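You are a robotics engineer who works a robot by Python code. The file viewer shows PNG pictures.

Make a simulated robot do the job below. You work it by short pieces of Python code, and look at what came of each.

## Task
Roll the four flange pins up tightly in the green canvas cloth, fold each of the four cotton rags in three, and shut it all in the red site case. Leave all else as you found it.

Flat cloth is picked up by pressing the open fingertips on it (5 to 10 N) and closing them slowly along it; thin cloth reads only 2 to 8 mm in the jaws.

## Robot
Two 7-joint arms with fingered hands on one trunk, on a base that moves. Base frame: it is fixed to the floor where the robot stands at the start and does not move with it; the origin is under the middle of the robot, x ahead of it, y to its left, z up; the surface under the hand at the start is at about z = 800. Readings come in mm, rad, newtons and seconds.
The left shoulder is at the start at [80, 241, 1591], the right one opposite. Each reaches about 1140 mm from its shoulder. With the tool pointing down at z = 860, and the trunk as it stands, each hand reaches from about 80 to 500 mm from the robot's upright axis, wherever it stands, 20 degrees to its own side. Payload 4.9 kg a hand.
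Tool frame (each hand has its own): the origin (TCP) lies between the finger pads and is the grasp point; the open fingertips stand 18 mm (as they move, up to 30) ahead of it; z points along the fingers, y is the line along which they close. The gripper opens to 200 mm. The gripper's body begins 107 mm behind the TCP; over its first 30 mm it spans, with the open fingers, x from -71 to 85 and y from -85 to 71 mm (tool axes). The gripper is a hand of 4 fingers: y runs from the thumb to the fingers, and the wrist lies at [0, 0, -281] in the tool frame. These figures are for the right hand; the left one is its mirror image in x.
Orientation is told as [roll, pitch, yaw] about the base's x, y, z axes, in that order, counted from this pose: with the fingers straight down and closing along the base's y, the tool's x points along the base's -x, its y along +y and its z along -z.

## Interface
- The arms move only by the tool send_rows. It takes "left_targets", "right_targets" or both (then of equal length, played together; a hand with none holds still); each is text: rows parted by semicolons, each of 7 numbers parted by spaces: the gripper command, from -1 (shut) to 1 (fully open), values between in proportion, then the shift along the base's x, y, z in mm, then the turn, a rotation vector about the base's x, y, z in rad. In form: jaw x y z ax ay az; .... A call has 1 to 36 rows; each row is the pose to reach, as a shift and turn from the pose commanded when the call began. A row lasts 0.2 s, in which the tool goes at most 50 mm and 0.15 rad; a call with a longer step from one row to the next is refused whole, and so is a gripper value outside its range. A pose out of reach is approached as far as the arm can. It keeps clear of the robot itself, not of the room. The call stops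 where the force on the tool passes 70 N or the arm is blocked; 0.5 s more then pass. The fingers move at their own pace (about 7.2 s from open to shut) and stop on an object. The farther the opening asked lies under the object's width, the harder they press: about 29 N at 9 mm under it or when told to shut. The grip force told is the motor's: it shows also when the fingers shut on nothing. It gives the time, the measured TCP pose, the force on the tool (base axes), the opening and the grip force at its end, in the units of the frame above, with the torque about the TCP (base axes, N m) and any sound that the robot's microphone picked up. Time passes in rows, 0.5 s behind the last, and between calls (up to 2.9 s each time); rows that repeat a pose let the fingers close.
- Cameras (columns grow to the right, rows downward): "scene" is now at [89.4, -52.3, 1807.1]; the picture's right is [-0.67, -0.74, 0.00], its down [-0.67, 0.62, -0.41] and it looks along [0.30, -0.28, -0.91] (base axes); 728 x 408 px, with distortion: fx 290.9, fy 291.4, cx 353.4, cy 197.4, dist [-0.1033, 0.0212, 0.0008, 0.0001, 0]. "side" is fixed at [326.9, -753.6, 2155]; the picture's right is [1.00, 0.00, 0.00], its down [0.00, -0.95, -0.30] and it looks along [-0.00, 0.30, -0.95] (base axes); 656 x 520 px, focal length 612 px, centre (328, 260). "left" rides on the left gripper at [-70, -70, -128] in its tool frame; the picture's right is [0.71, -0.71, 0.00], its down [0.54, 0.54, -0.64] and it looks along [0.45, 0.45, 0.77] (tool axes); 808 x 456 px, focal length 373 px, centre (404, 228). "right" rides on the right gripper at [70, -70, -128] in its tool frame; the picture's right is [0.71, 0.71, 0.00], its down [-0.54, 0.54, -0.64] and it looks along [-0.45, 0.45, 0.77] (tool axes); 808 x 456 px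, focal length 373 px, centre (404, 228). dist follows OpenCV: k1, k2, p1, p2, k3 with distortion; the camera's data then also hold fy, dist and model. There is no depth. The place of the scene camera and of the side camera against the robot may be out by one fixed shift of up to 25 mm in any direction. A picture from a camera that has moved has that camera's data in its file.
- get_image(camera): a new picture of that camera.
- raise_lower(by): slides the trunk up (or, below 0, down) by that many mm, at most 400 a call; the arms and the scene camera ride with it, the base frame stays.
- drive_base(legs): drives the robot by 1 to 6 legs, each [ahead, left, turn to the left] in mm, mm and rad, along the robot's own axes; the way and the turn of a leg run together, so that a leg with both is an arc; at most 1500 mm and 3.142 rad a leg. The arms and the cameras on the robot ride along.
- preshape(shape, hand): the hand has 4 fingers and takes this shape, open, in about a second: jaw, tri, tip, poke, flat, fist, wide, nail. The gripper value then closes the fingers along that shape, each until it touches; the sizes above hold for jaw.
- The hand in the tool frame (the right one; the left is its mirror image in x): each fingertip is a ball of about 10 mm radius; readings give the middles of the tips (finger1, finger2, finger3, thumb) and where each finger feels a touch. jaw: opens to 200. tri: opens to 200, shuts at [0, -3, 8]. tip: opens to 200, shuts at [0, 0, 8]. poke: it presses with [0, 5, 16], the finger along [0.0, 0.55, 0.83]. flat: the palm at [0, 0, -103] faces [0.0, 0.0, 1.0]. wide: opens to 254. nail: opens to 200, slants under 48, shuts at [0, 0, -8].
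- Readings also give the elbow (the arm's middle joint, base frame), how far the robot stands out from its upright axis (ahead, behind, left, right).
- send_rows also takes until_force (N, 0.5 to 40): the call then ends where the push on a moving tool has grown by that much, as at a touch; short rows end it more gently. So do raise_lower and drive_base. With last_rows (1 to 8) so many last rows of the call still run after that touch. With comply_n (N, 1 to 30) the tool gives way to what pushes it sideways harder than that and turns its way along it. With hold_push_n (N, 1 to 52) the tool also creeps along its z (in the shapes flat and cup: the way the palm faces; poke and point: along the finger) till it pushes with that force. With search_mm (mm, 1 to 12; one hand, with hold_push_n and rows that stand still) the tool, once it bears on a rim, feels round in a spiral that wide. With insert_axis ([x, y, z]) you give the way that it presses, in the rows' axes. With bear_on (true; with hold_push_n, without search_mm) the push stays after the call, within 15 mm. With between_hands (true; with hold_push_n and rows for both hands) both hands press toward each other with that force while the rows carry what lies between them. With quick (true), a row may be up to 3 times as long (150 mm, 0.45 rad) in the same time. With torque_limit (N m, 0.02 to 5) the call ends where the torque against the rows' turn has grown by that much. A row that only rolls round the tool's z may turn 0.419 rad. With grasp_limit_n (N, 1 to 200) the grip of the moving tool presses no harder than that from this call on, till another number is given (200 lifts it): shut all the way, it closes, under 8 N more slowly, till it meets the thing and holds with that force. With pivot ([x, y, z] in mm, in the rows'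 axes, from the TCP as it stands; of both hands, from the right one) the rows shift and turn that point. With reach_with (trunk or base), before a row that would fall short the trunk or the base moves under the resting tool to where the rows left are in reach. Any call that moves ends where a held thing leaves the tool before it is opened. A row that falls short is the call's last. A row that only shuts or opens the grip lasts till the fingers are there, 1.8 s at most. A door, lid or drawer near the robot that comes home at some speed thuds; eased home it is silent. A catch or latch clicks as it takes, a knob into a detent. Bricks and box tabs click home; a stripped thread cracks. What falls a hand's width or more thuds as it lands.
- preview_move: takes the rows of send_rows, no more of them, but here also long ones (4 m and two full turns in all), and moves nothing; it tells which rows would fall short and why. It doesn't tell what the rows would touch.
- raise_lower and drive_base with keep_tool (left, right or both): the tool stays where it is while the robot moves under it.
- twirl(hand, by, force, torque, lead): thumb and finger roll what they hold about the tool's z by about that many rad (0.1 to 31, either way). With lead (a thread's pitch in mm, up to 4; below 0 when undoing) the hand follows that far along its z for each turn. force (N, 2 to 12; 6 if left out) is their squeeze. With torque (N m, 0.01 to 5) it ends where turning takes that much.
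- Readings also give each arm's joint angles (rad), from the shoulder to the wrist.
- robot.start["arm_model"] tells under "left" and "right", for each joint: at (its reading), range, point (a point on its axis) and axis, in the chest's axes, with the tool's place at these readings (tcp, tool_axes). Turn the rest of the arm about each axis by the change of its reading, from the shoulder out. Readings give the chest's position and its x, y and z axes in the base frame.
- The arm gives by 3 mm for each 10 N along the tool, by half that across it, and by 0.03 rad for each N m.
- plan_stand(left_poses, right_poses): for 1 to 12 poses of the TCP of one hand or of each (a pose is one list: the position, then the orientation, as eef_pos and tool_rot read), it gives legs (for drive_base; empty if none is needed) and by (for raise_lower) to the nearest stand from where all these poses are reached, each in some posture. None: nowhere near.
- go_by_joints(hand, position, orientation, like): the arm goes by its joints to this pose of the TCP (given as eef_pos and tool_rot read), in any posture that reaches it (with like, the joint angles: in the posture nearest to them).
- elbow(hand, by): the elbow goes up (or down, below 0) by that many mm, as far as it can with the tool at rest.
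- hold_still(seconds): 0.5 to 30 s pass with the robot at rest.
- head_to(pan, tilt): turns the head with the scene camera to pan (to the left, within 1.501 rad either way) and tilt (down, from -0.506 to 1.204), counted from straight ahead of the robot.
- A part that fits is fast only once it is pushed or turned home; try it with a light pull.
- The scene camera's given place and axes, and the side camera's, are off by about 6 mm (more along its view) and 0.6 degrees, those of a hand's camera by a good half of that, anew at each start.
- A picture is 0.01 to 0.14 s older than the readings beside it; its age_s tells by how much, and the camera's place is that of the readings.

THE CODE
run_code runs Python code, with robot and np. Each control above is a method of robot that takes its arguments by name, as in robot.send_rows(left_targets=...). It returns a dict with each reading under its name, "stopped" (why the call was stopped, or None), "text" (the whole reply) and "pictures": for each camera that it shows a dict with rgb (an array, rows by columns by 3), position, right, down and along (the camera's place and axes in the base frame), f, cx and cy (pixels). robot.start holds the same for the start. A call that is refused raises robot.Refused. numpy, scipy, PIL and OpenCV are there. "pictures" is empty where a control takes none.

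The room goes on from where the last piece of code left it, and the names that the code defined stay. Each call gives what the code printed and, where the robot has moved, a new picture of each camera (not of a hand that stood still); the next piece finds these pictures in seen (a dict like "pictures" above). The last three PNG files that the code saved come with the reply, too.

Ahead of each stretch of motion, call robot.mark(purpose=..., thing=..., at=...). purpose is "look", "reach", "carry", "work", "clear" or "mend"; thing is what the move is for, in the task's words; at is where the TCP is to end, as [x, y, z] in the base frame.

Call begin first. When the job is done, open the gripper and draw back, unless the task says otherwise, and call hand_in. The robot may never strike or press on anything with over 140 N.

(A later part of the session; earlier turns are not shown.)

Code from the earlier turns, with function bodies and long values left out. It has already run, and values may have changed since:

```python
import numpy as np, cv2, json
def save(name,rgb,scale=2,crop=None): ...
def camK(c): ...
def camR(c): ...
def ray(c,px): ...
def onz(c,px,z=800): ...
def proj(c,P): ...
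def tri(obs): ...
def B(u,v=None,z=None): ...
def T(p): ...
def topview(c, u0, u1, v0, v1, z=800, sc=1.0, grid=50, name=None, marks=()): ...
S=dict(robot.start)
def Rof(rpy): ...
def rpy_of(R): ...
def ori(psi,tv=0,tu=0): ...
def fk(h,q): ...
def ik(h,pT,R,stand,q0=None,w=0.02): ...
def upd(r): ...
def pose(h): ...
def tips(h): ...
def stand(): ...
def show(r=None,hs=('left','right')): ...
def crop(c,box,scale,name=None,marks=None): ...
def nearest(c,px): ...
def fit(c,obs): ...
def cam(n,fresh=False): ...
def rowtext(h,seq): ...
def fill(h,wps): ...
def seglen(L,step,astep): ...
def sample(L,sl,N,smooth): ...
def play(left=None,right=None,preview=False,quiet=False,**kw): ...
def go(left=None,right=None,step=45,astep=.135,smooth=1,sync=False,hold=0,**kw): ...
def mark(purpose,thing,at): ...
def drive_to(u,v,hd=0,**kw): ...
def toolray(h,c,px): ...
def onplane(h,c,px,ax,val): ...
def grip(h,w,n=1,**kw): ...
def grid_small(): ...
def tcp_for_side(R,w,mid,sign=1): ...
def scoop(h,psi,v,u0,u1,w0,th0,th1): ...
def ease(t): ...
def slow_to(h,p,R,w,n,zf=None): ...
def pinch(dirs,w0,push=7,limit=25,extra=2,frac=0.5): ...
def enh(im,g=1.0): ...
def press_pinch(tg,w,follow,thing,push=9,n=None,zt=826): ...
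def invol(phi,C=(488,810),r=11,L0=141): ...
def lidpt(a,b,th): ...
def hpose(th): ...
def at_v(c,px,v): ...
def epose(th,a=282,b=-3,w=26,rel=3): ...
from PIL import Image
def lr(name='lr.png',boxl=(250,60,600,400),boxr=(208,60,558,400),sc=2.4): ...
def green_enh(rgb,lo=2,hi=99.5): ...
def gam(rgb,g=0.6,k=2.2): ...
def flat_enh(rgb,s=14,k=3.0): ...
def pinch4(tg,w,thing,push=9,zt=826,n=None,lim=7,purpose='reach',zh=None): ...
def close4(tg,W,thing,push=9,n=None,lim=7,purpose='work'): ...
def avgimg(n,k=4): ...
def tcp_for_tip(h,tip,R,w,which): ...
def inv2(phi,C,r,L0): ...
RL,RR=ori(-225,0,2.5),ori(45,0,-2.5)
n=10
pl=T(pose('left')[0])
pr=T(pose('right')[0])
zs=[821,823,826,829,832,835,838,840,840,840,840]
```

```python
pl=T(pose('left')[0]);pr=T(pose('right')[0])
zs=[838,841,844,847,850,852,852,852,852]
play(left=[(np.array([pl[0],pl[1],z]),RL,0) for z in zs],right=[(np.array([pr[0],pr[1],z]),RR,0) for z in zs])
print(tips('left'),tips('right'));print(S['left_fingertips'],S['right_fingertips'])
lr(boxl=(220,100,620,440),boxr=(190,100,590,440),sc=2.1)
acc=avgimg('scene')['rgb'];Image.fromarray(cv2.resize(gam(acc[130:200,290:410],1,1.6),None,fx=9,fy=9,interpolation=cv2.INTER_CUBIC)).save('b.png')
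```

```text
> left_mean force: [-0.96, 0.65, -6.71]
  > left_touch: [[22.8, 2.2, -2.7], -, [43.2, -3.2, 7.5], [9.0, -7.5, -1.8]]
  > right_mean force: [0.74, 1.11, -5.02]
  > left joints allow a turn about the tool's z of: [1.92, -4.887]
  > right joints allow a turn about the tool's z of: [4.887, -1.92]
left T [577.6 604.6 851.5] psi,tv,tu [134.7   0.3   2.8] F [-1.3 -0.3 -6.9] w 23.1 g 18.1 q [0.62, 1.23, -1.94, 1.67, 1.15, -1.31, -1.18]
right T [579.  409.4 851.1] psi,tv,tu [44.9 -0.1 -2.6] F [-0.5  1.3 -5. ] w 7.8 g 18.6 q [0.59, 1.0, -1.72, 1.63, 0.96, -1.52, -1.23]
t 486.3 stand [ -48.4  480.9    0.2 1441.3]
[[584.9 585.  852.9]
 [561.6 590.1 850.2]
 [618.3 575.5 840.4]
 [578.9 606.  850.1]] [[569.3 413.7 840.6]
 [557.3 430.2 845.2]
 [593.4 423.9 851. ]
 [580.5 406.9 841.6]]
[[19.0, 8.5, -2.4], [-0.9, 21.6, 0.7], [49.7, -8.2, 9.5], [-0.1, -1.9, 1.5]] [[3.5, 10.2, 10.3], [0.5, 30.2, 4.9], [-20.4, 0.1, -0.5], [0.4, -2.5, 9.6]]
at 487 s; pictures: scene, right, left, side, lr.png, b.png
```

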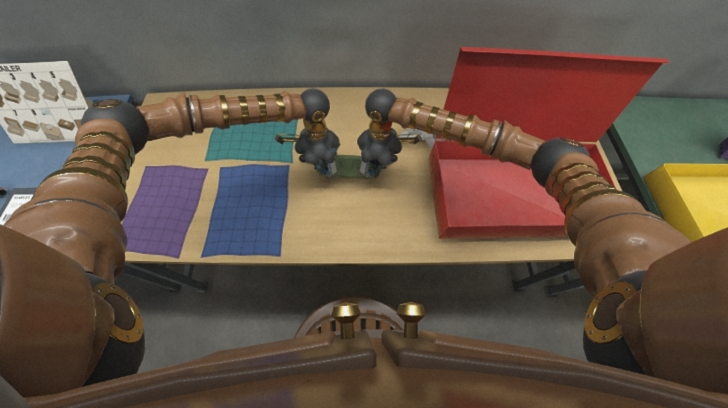

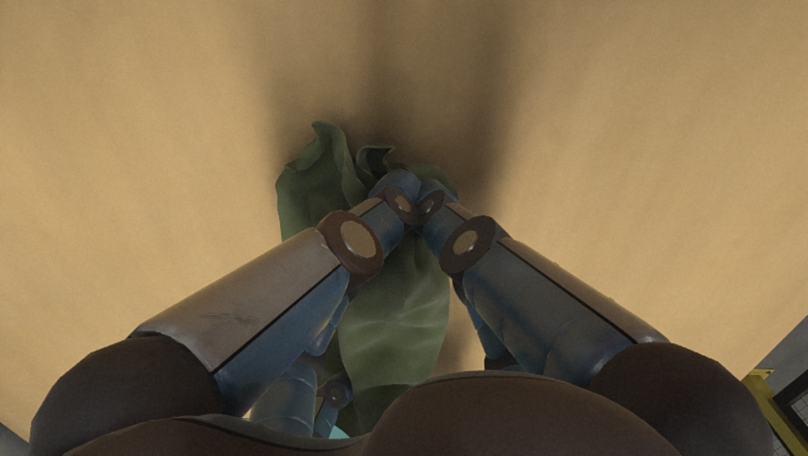

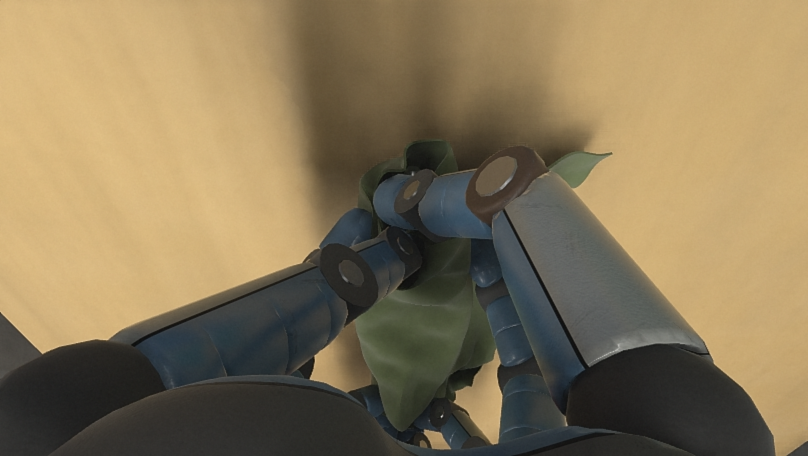

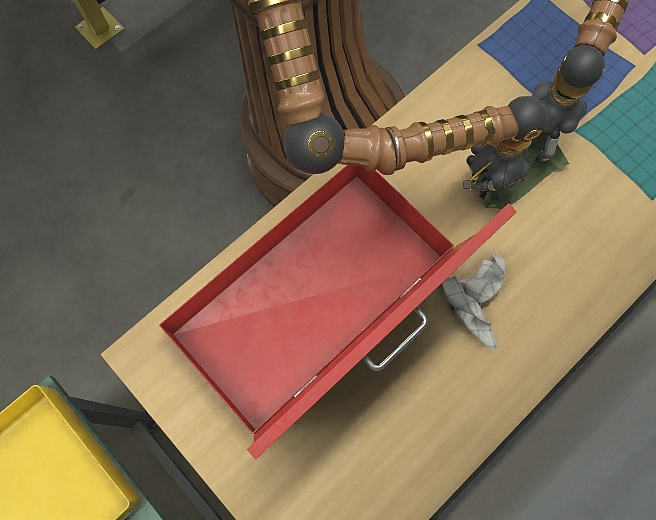

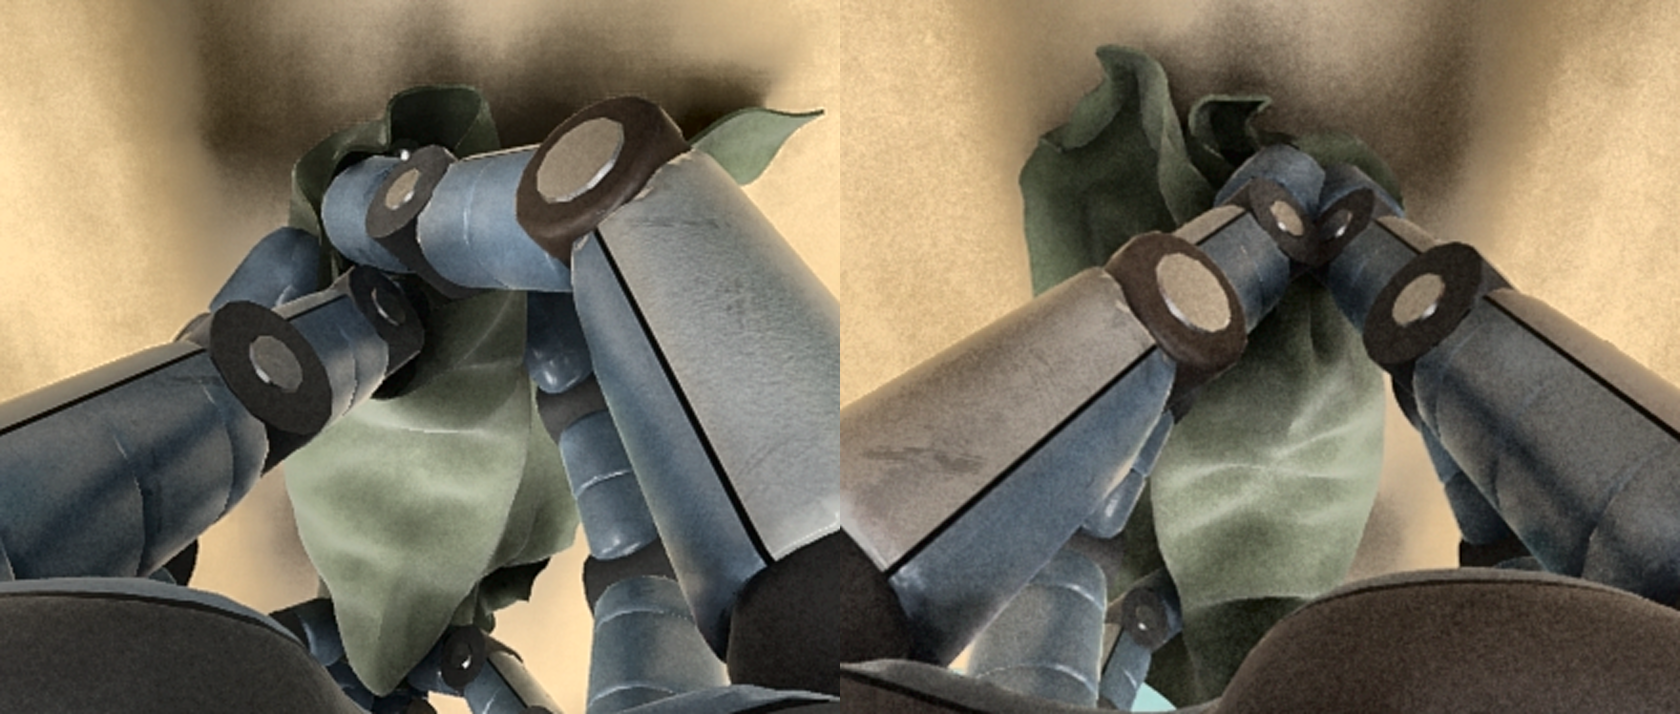

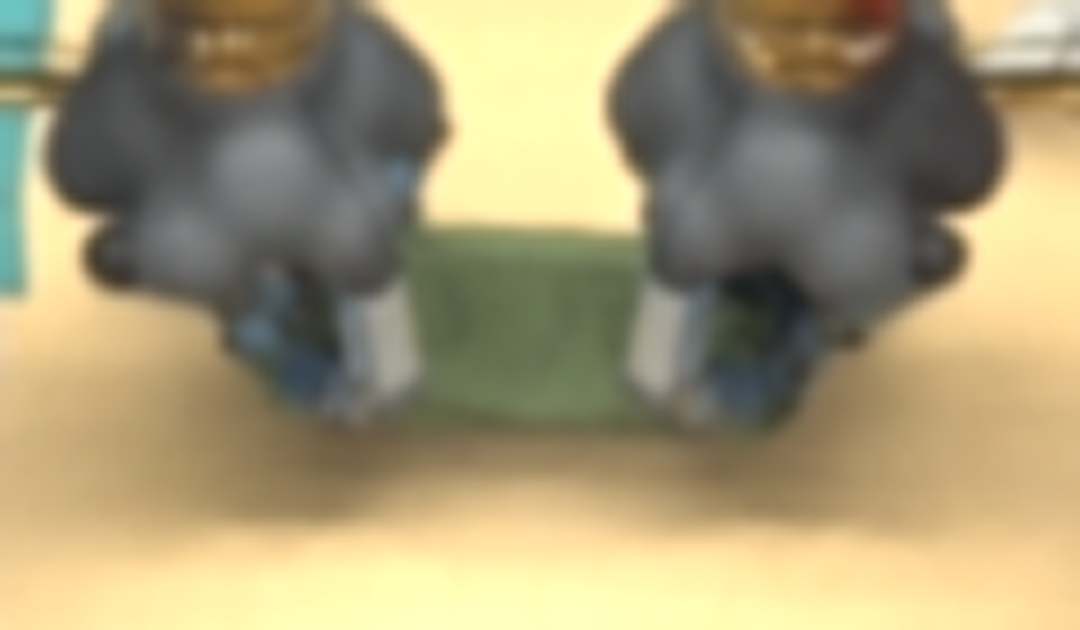

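```python
pl=T(pose('left')[0]);pr=T(pose('right')[0])
n=8
play(left=[(pl+np.array([0,0,22])*ease(min(1,(i+1)/n)),RL,0) for i in range(n+3)],right=[(pr+np.array([0,0,27])*ease(min(1,(i+1)/n)),RR,0) for i in range(n+3)],grasp_limit_n=22)
print(tips('left'),tips('right'));print(S['left_fingertips'],S['right_fingertips'])
lr(boxl=(220,100,620,440),boxr=(190,100,590,440),sc=2.1)
acc=avgimg('scene')['rgb'];Image.fromarray(cv2.resize(gam(acc[130:200,290:410],1,1.6),None,fx=9,fy=9,interpolation=cv2.INTER_CUBIC)).save('b.png')
acc=avgimg('side')['rgb'];Image.fromarray(cv2.resize(gam(acc[120:230,460:590],1,1.6),None,fx=7,fy=7,interpolation=cv2.INTER_CUBIC)).save('a.png')
```

```text
> left_mean force: [-0.63, 1.02, -5.95]
  > left_touch: [[23.9, 3.9, -2.9], -, [42.0, -3.0, 7.9], [9.4, -9.3, -3.6]]
  > right_mean force: [1.31, 0.81, -6.03]
  > left joints allow a turn about the tool's z of: [1.92, -4.887]
  > right joints allow a turn about the tool's z of: [4.887, -1.92]
left T [578.  604.6 873.1] psi,tv,tu [134.8   0.1   2.1] F [-1.1  0.2 -6. ] w 22.7 g 22.3 q [0.64, 1.25, -1.92, 1.71, 1.17, -1.33, -1.18]
right T [579.3 409.8 877.4] psi,tv,tu [44.9 -0.1 -2.6] F [ 0.3  1.4 -5.9] w 8.0 g 22.2 q [0.59, 1.02, -1.7, 1.68, 0.99, -1.56, -1.22]
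t 489.0 stand [ -48.4  481.     0.2 1441.3]
[[585.9 583.9 876.2]
 [562.6 591.5 873.5]
 [619.3 577.5 863. ]
 [578.6 605.3 873.4]] [[568.7 414.3 867.1]
 [557.1 429.2 872.5]
 [592.4 423.6 878.6]
 [580.3 409.  868.7]]
[[20.1, 8.9, -3.9], [-1.6, 20.2, -0.9], [48.6, -10.0, 9.0], [-0.1, -0.9, -0.3]] [[4.0, 11.0, 10.1], [1.9, 29.6, 4.0], [-18.9, 0.5, -1.8], [-0.4, -1.0, 8.7]]
at 494 s; pictures: scene, right, left, side, lr.png, b.png, a.png
```

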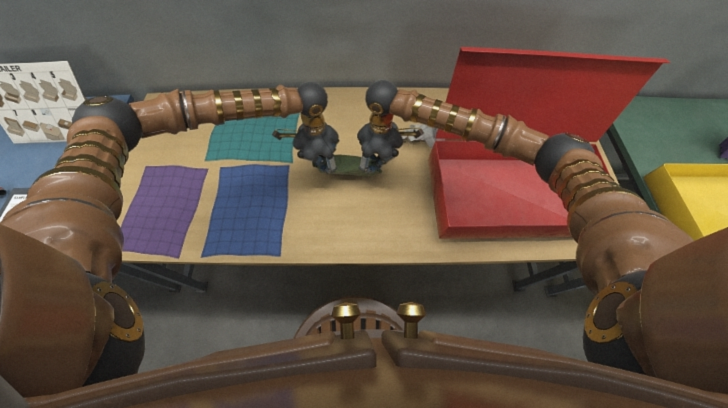

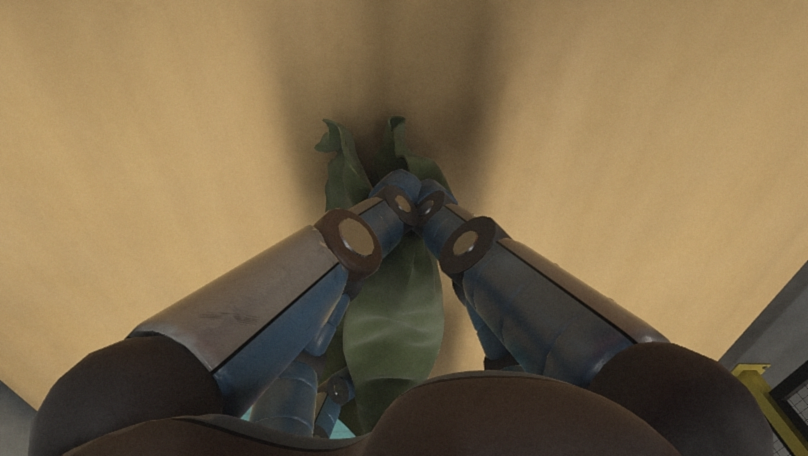

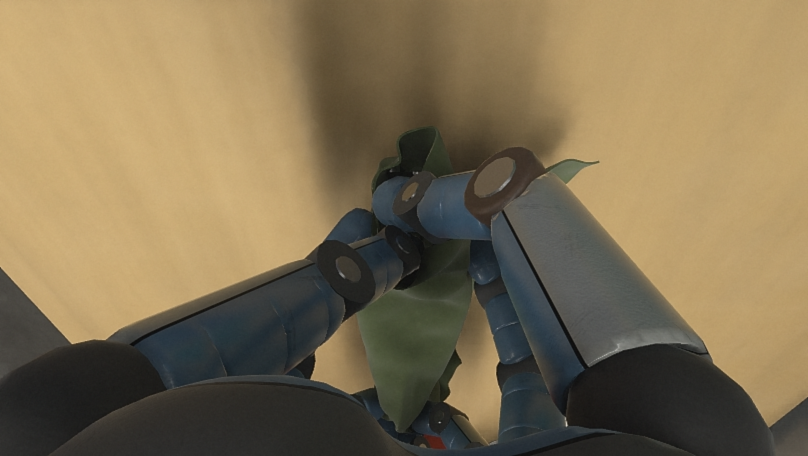

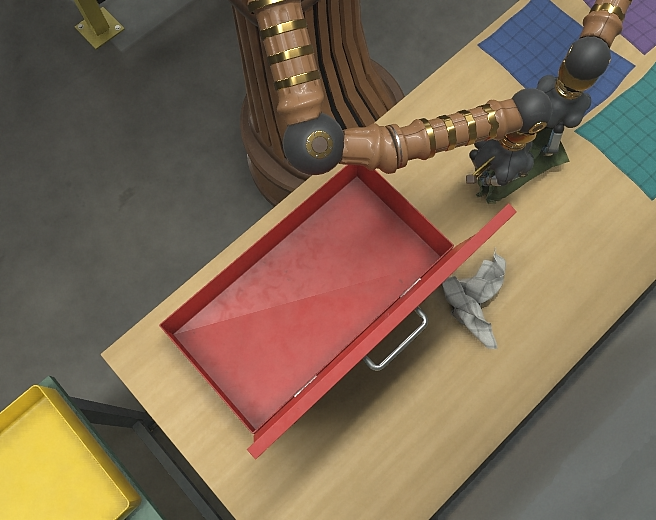

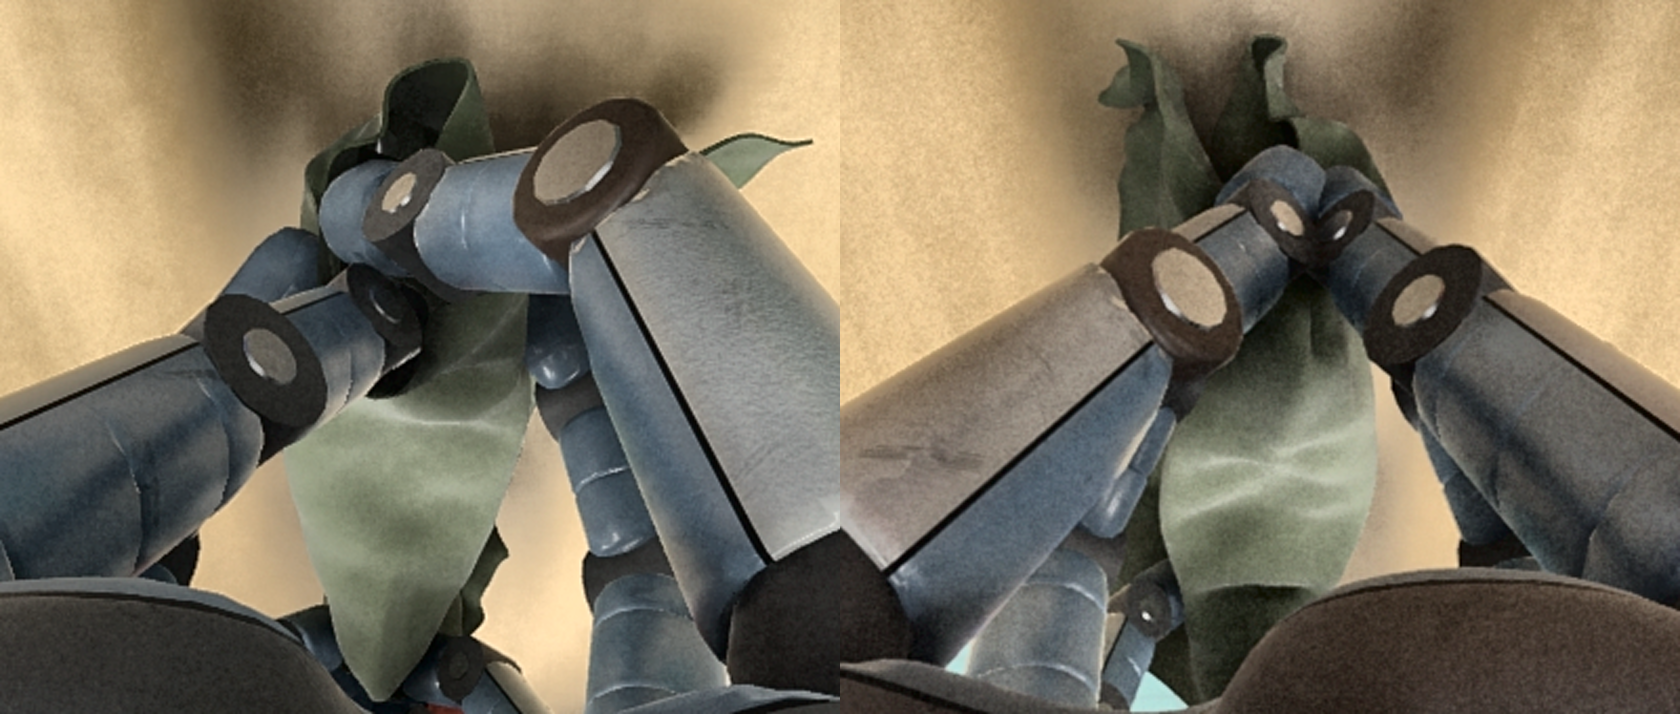

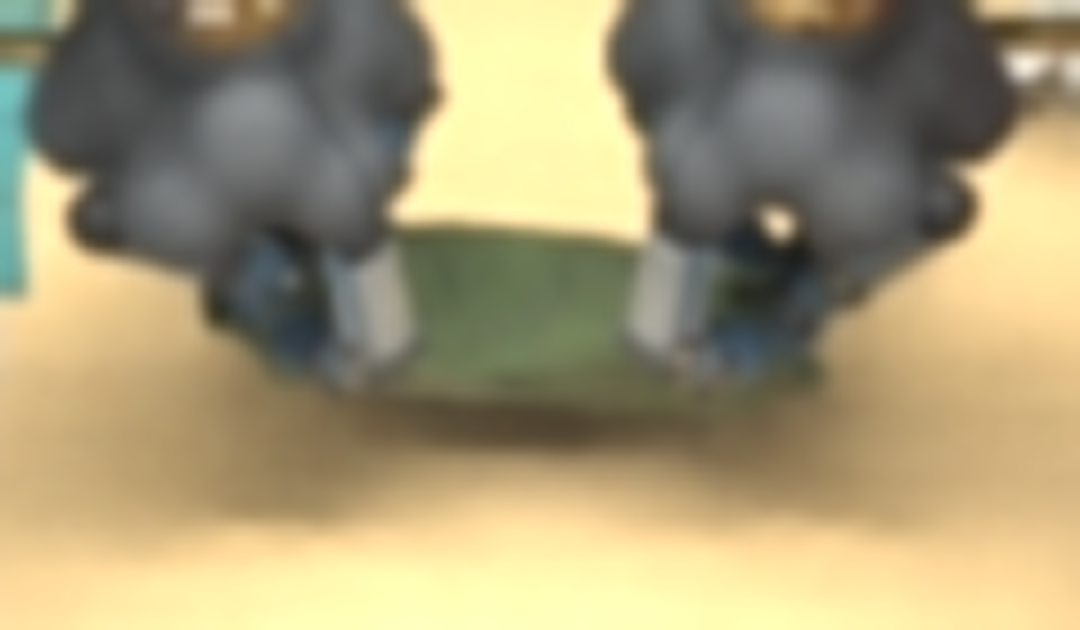

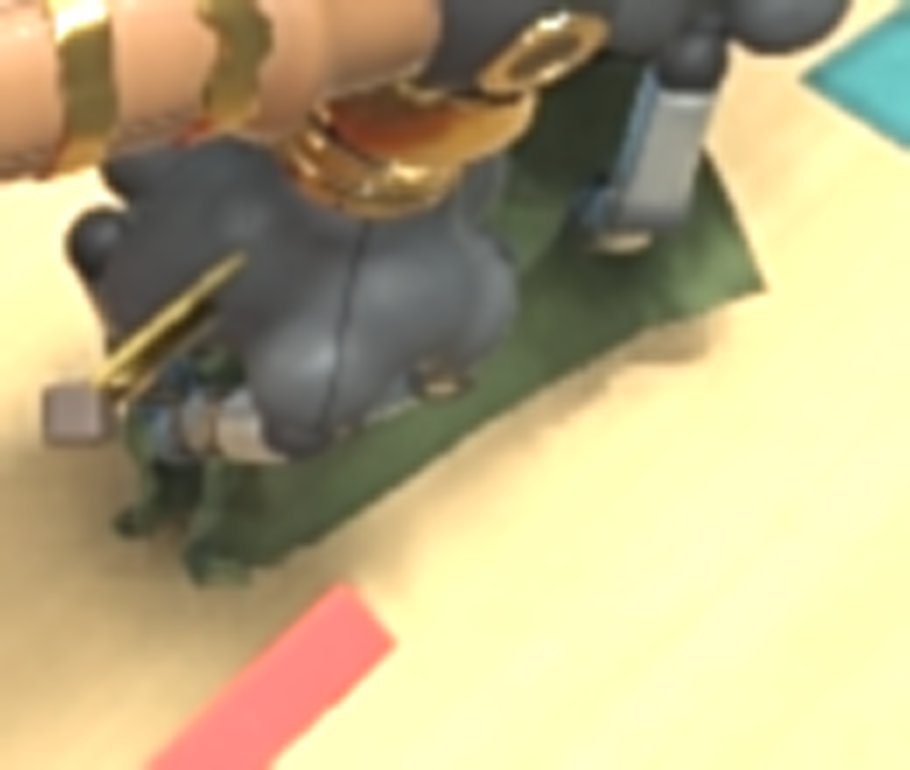

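```python
mark('carry','rolled flange pins',[520,130,985])
pl=T(pose('left')[0]);pr=T(pose('right')[0]);n=14
RLc,RRc=pose('left')[1],pose('right')[1]
def e2(x):return ease(min(1,x))
play(left=[(pl+np.array([-58,0,108])*e2((i+1)/n),RL,0) for i in range(n+3)],right=[(pr+np.array([-59,0,108])*e2((i+1)/n)+np.array([0,0,14])*e2((i+1)/4),RR,0) for i in range(n+3)])
print(S['left_fingertips'],S['right_fingertips'])
fz=T(S['left_force'])[2]+T(S['right_force'])[2]
acc=avgimg('scene',2)['rgb'];Image.fromarray(cv2.resize(gam(acc[130:200,290:410],1,1.6),None,fx=9,fy=9,interpolation=cv2.INTER_CUBIC)).save('b.png')
lr(boxl=(220,100,620,440),boxr=(190,100,590,440),sc=2.1)
if fz<-9:
    drive_to(-48,10,0)
    print(S['left_fingertips'],S['right_fingertips'])
```

```text
> left_mean force: [-0.98, 1.34, -6.12]
  > left_touch: [[22.8, 4.2, -0.6], -, [40.3, -2.6, 5.7], [8.3, -10.2, -1.2]]
  > right_mean force: [1.31, 0.61, -6.16]
  > left joints allow a turn about the tool's z of: [2.094, -4.363]
  > right joints allow a turn about the tool's z of: [4.189, -2.094]
left T [520.1 604.7 981.2] psi,tv,tu [135.2  -0.    2.5] F [-1.6  0.2 -6.1] w 20.6 g 22.1 q [0.71, 1.37, -1.84, 2.01, 1.25, -1.46, -1.01]
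right T [520.3 409.4 999.7] psi,tv,tu [44.9  0.1 -2.3] F [ 0.4  1.  -5.9] w 8.0 g 21.9 q [0.65, 1.1, -1.61, 1.98, 1.11, -1.76, -1.05]
t 498.6 stand [ -48.4  481.     0.2 1441.3]
[[19.3, 9.0, -4.5], [-0.7, 21.4, 1.2], [44.6, -9.8, 9.4], [-0.2, -0.3, -0.2]] [[4.0, 11.0, 10.1], [1.9, 29.6, 4.0], [-18.9, 0.5, -1.8], [-0.4, -1.0, 8.7]]
  > left_touch: [[22.2, 4.5, 0.6], -, [39.3, -2.0, 6.0], [7.6, -9.1, -0.8]]
left T [519.2 134.3 981.5] psi,tv,tu [134.7  -0.1   2.6] F [-1.6  0.4 -6.2] w 20.6 g 21.9 q [0.71, 1.37, -1.84, 2.01, 1.25, -1.46, -1.01]
right T [517.4 -60.6 999.5] psi,tv,tu [44.4  0.1 -2. ] F [-0.9  0.6 -6.1] w 8.0 g 21.7 q [0.65, 1.1, -1.61, 1.98, 1.11, -1.76, -1.05]
t 504.1 stand [ -55.5   20.6   -0.4 1441.3]
[[19.3, 9.0, -4.5], [-0.7, 21.4, 1.2], [44.6, -9.8, 9.4], [-0.2, -0.3, -0.2]] [[4.0, 11.0, 10.1], [1.9, 29.6, 4.0], [-18.9, 0.5, -1.8], [-0.4, -1.0, 8.7]]
at 504 s; pictures: scene, right, left, side, b.png, lr.png
```

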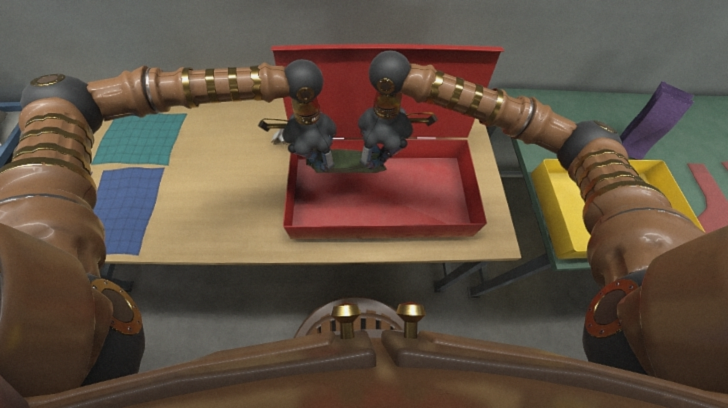

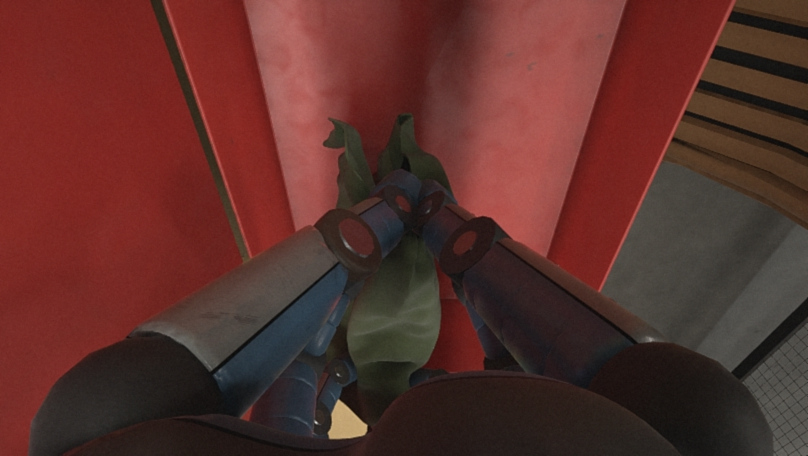

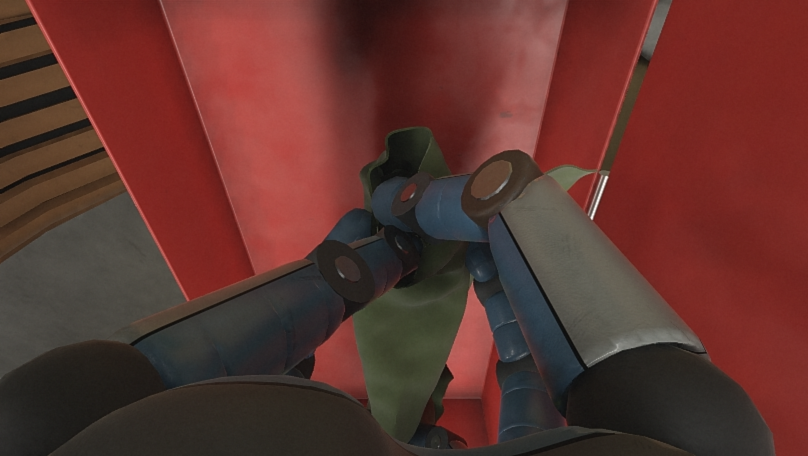

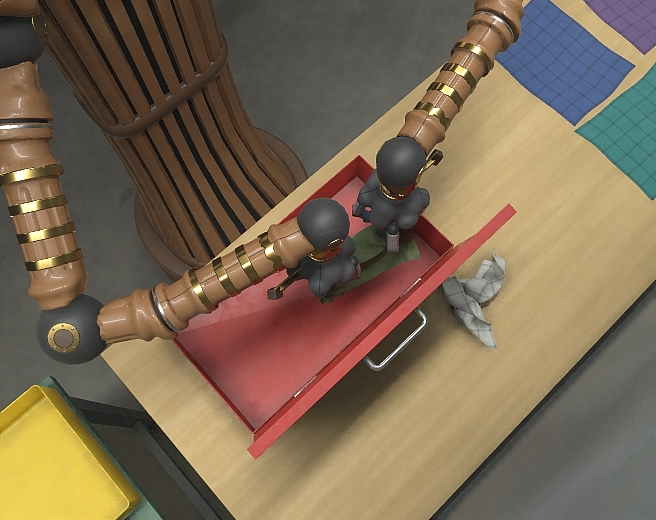

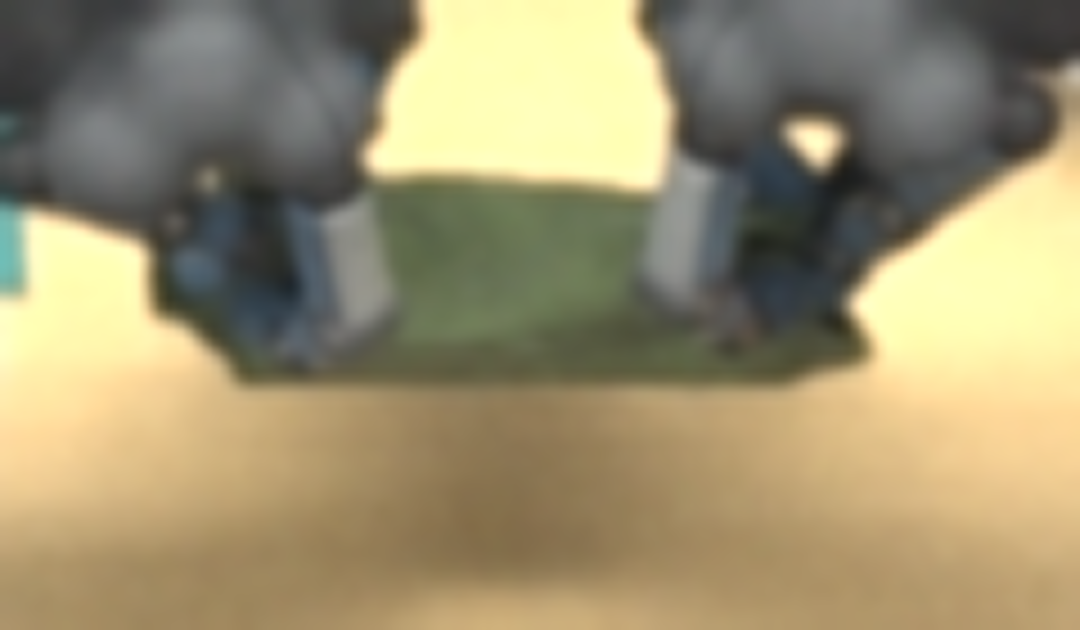

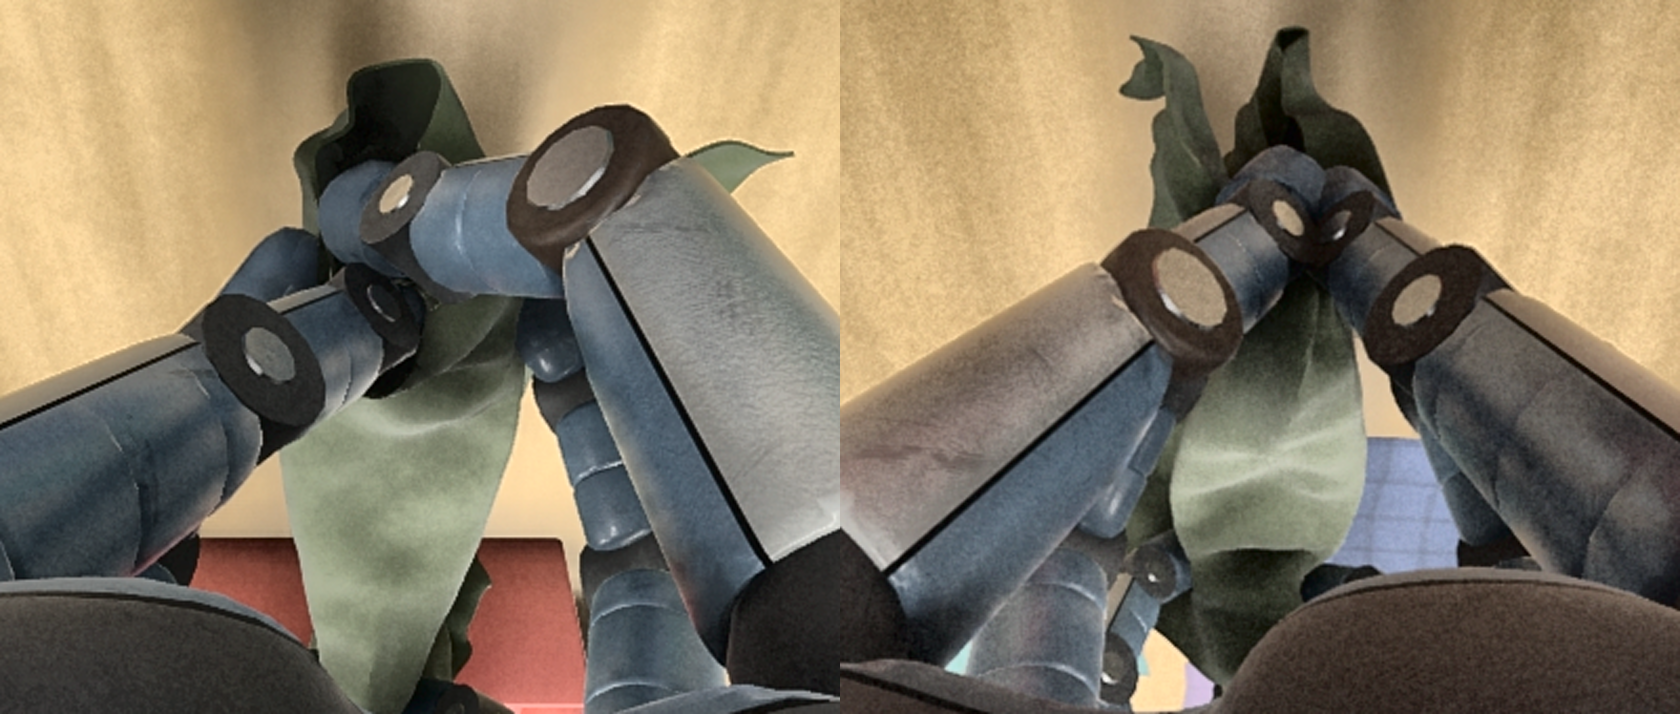

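```python
mark('carry','rolled flange pins',[490,115,858])
pl=T(pose('left')[0]);pr=T(pose('right')[0]);n=14
dl=np.array([488-pl[0],-22,-122]);dr=np.array([488-pr[0],-22,-122])
play(left=[(pl+dl*e2((i+1)/n),RL,0) for i in range(n+2)],right=[(pr+dr*e2((i+1)/n),RR,0) for i in range(n+2)])
acc=avgimg('scene',3)['rgb'];Image.fromarray(cv2.resize(gam(acc[150:220,300:420],1,1.6),None,fx=9,fy=9,interpolation=cv2.INTER_CUBIC)).save('b.png')
acc=avgimg('side',3)['rgb'];Image.fromarray(cv2.resize(gam(acc[200:330,290:440],1,1.8),None,fx=7,fy=7,interpolation=cv2.INTER_CUBIC)).save('a.png')
lr(boxl=(220,60,620,400),boxr=(190,60,590,400),sc=2.1)
```

```text
> left_mean force: [1.5, 3.24, -4.85]
  > left_touch: [[23.1, 3.9, -0.2], -, [38.0, -4.1, 5.7], [8.0, -9.4, -1.2]]
  > right_mean force: [0.68, 1.27, -3.53]
  > left joints allow a turn about the tool's z of: [2.269, -4.887]
  > right joints allow a turn about the tool's z of: [4.538, -2.094]
left T [487.4 115.1 860.1] psi,tv,tu [134.8  -0.2   2.3] F [-1.4  3.1 -4.9] w 20.4 g 21.4 q [0.67, 1.21, -2.01, 1.91, 1.06, -1.35, -0.96]
right T [487.  -81.6 877.6] psi,tv,tu [44.9  0.1 -2.9] F [ 0.4  1.9 -3.3] w 8.0 g 22.2 q [0.74, 1.04, -1.86, 1.93, 0.96, -1.56, -1.08]
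t 509.0 stand [ -55.6   21.3   -0.4 1441.7]
at 509 s; pictures: scene, right, left, side, b.png, a.png, lr.png
```

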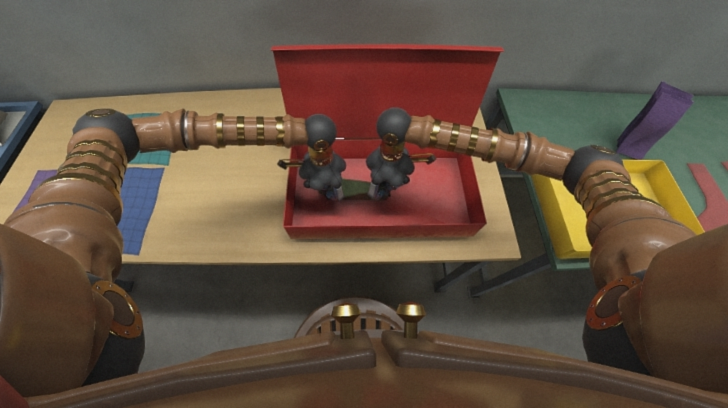

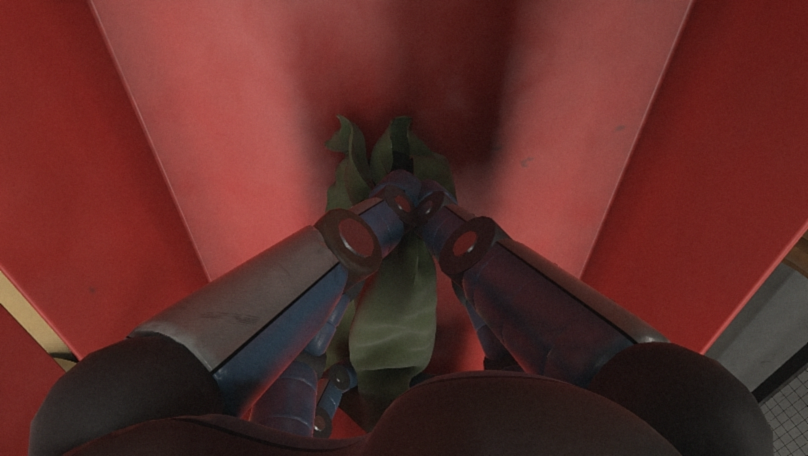

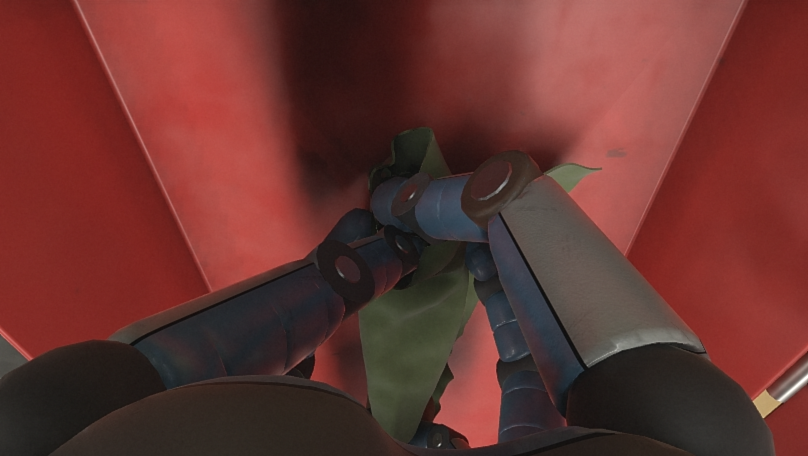

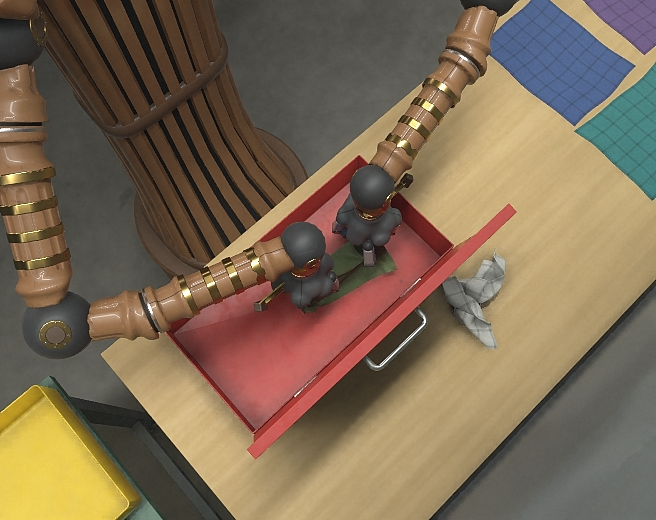

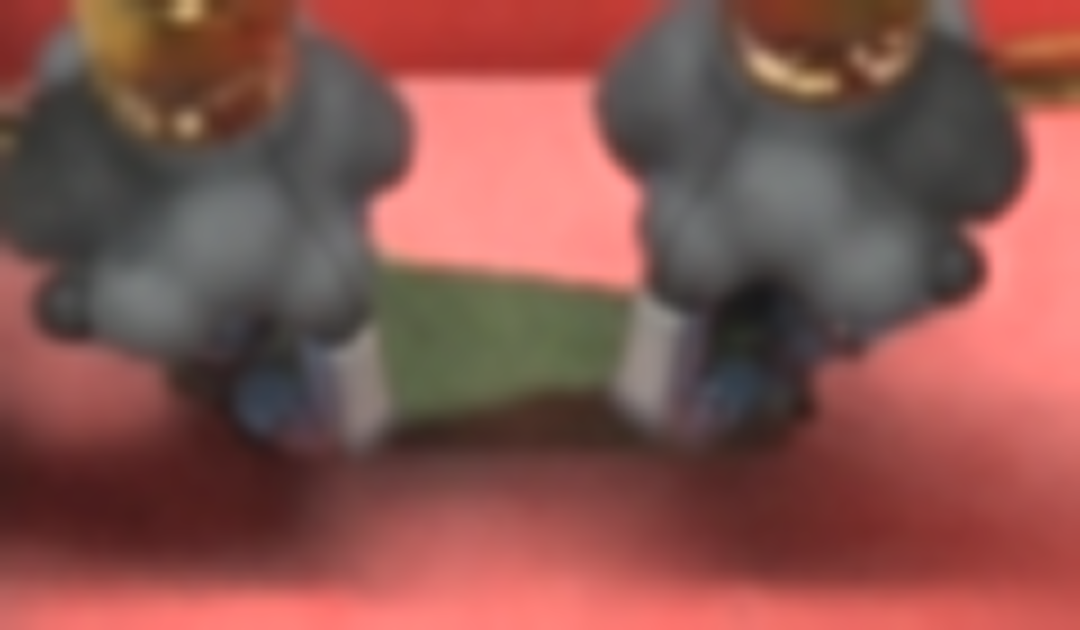

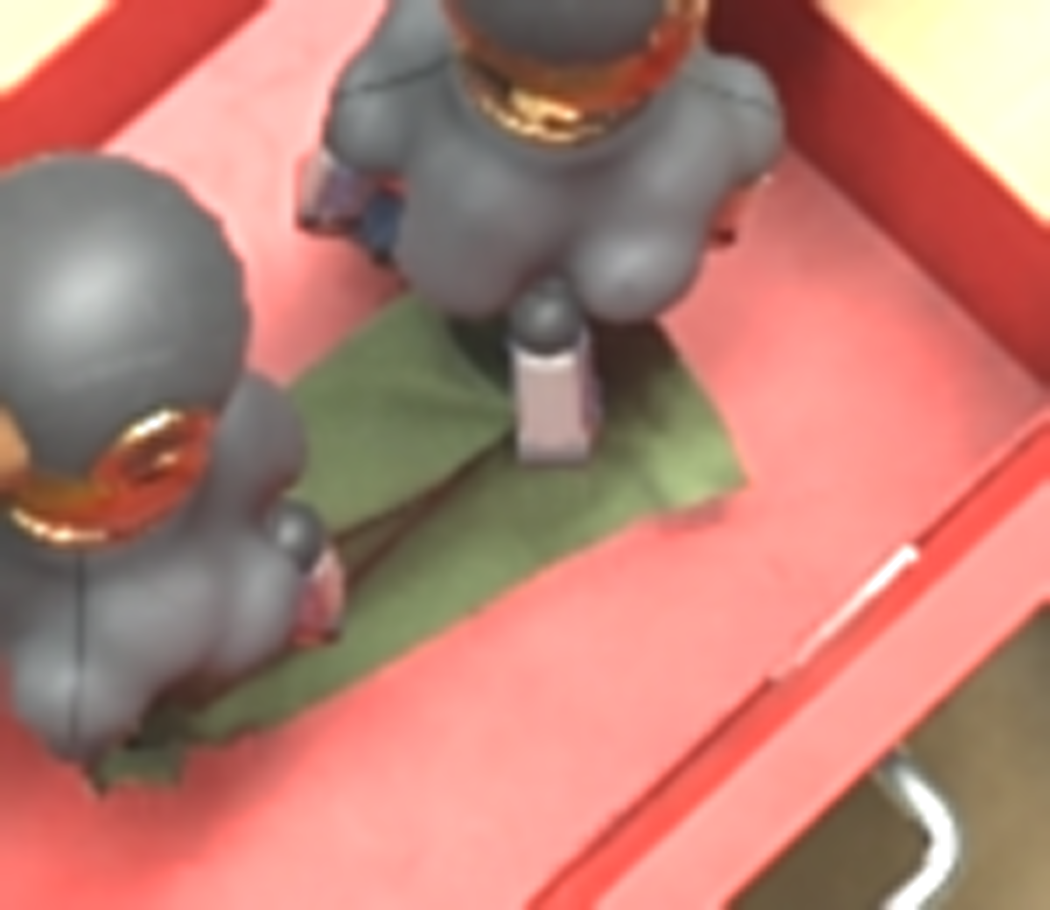

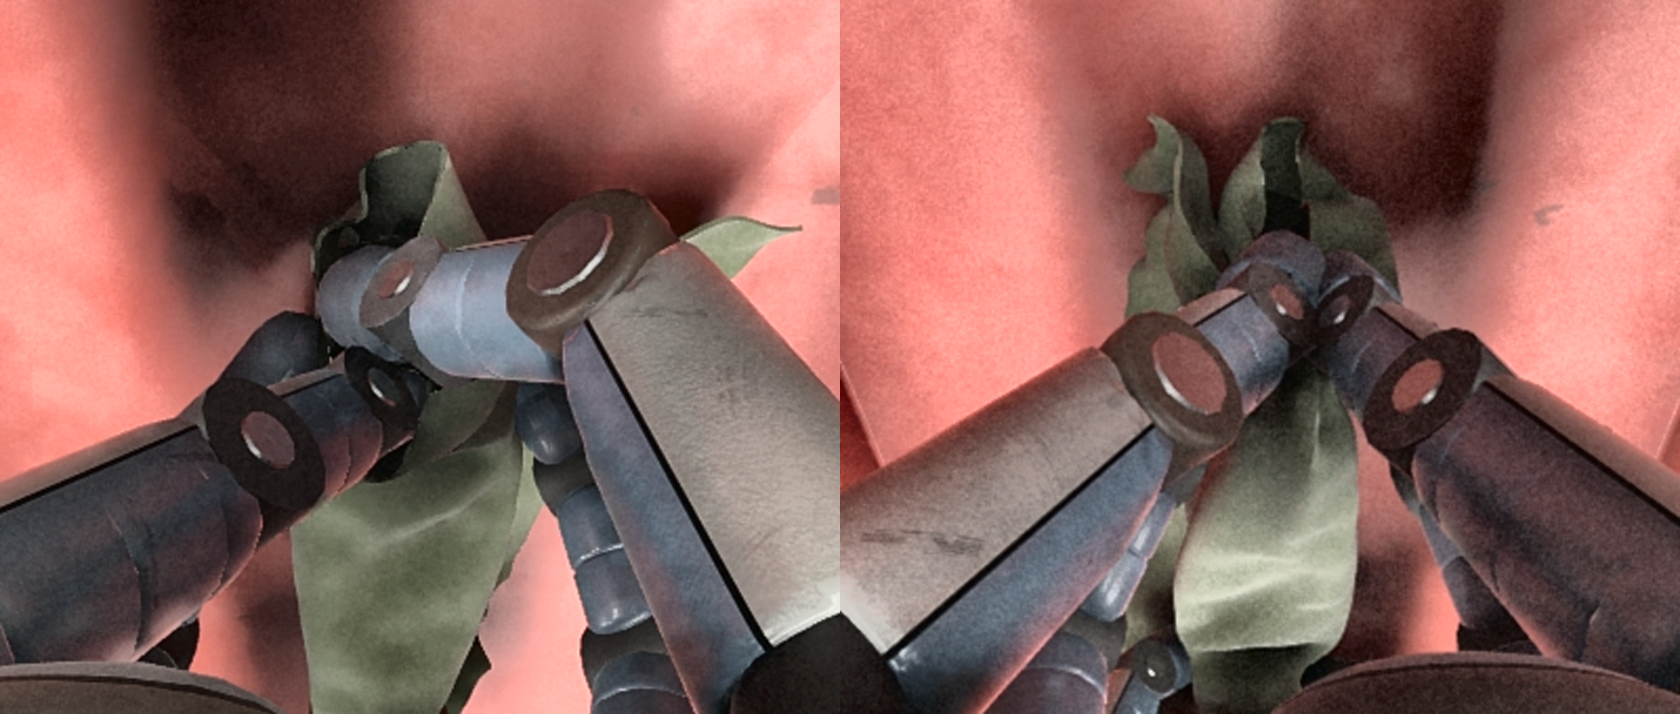

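```python
mark('carry','rolled flange pins',[520,112,830])
go(left=[((500,114,870),RL,0),((548,114,868),RL,0),((558,114,853),RL,0)],right=[((500,-82,888),RR,0),((548,-82,886),RR,0),((558,-82,868),RR,0)],step=14,sync=True,quiet=True)
print(T(S['left_force']),T(S['right_force']))
L=[];Rr_=[]
for a in (25,50,70,85):
    s,c=np.sin(np.radians(a)),np.cos(np.radians(a))
    L.append(((558-38*s,114,828+25*c),ori(-225,-25*a/85,2.5),0));Rr_.append(((558-46*s,-82,823+45*c),ori(45,-25*a/85,-2.5),0))
go(left=L,right=Rr_,step=8,astep=0.05,sync=True,hold=2)
print(tips('left'),tips('right'))
acc=avgimg('side',3)['rgb'];Image.fromarray(cv2.resize(gam(acc[200:330,290:440],1,1.8),None,fx=7,fy=7,interpolation=cv2.INTER_CUBIC)).save('a.png')
lr(boxl=(220,60,620,400),boxr=(190,60,590,400),sc=2.1)
```

```text
[-1.   3.2 -2.4] [-2.3  1.3 -1.9]
  > left_mean force: [1.09, 2.92, 11.27]
  > left_touch: [[21.8, 6.8, 2.7], -, [37.1, -7.9, 4.7], [4.8, 2.3, 6.0]]
  > right_mean force: [-7.98, 1.27, 22.61]
  > right_touch: [-, [-6.9, 20.6, 10.6], -, -]
  > left joints allow a turn about the tool's z of: [2.967, -4.887]
  > right joints allow a turn about the tool's z of: [4.712, -2.967]
left T [518.6 113.3 835. ] psi,tv,tu [135.6 -25.6   2.4] F [-1.5  2.6 11.1] w 20.2 g 22.6 q [0.7, 1.15, -2.18, 2.0, 0.44, -1.32, -0.68]
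right T [509.8 -83.5 835.7] psi,tv,tu [ 45.4 -25.5  -1.7] F [-6.6 -5.1 22.6] w 8.6 g 22.1 q [0.84, 0.99, -2.12, 2.02, 0.36, -1.39, -0.89]
t 514.3 stand [ -55.7   21.2   -0.4 1442.3]
[[524.7  92.1 842.4]
 [505.   98.8 827.1]
 [556.6  94.2 845.6]
 [518.6 113.6 835.2]] [[506.1 -81.3 823.5]
 [496.9 -64.9 828.6]
 [522.2 -70.3 843.2]
 [516.3 -86.3 827.5]]
at 517 s; pictures: scene, right, left, side, a.png, lr.png
```

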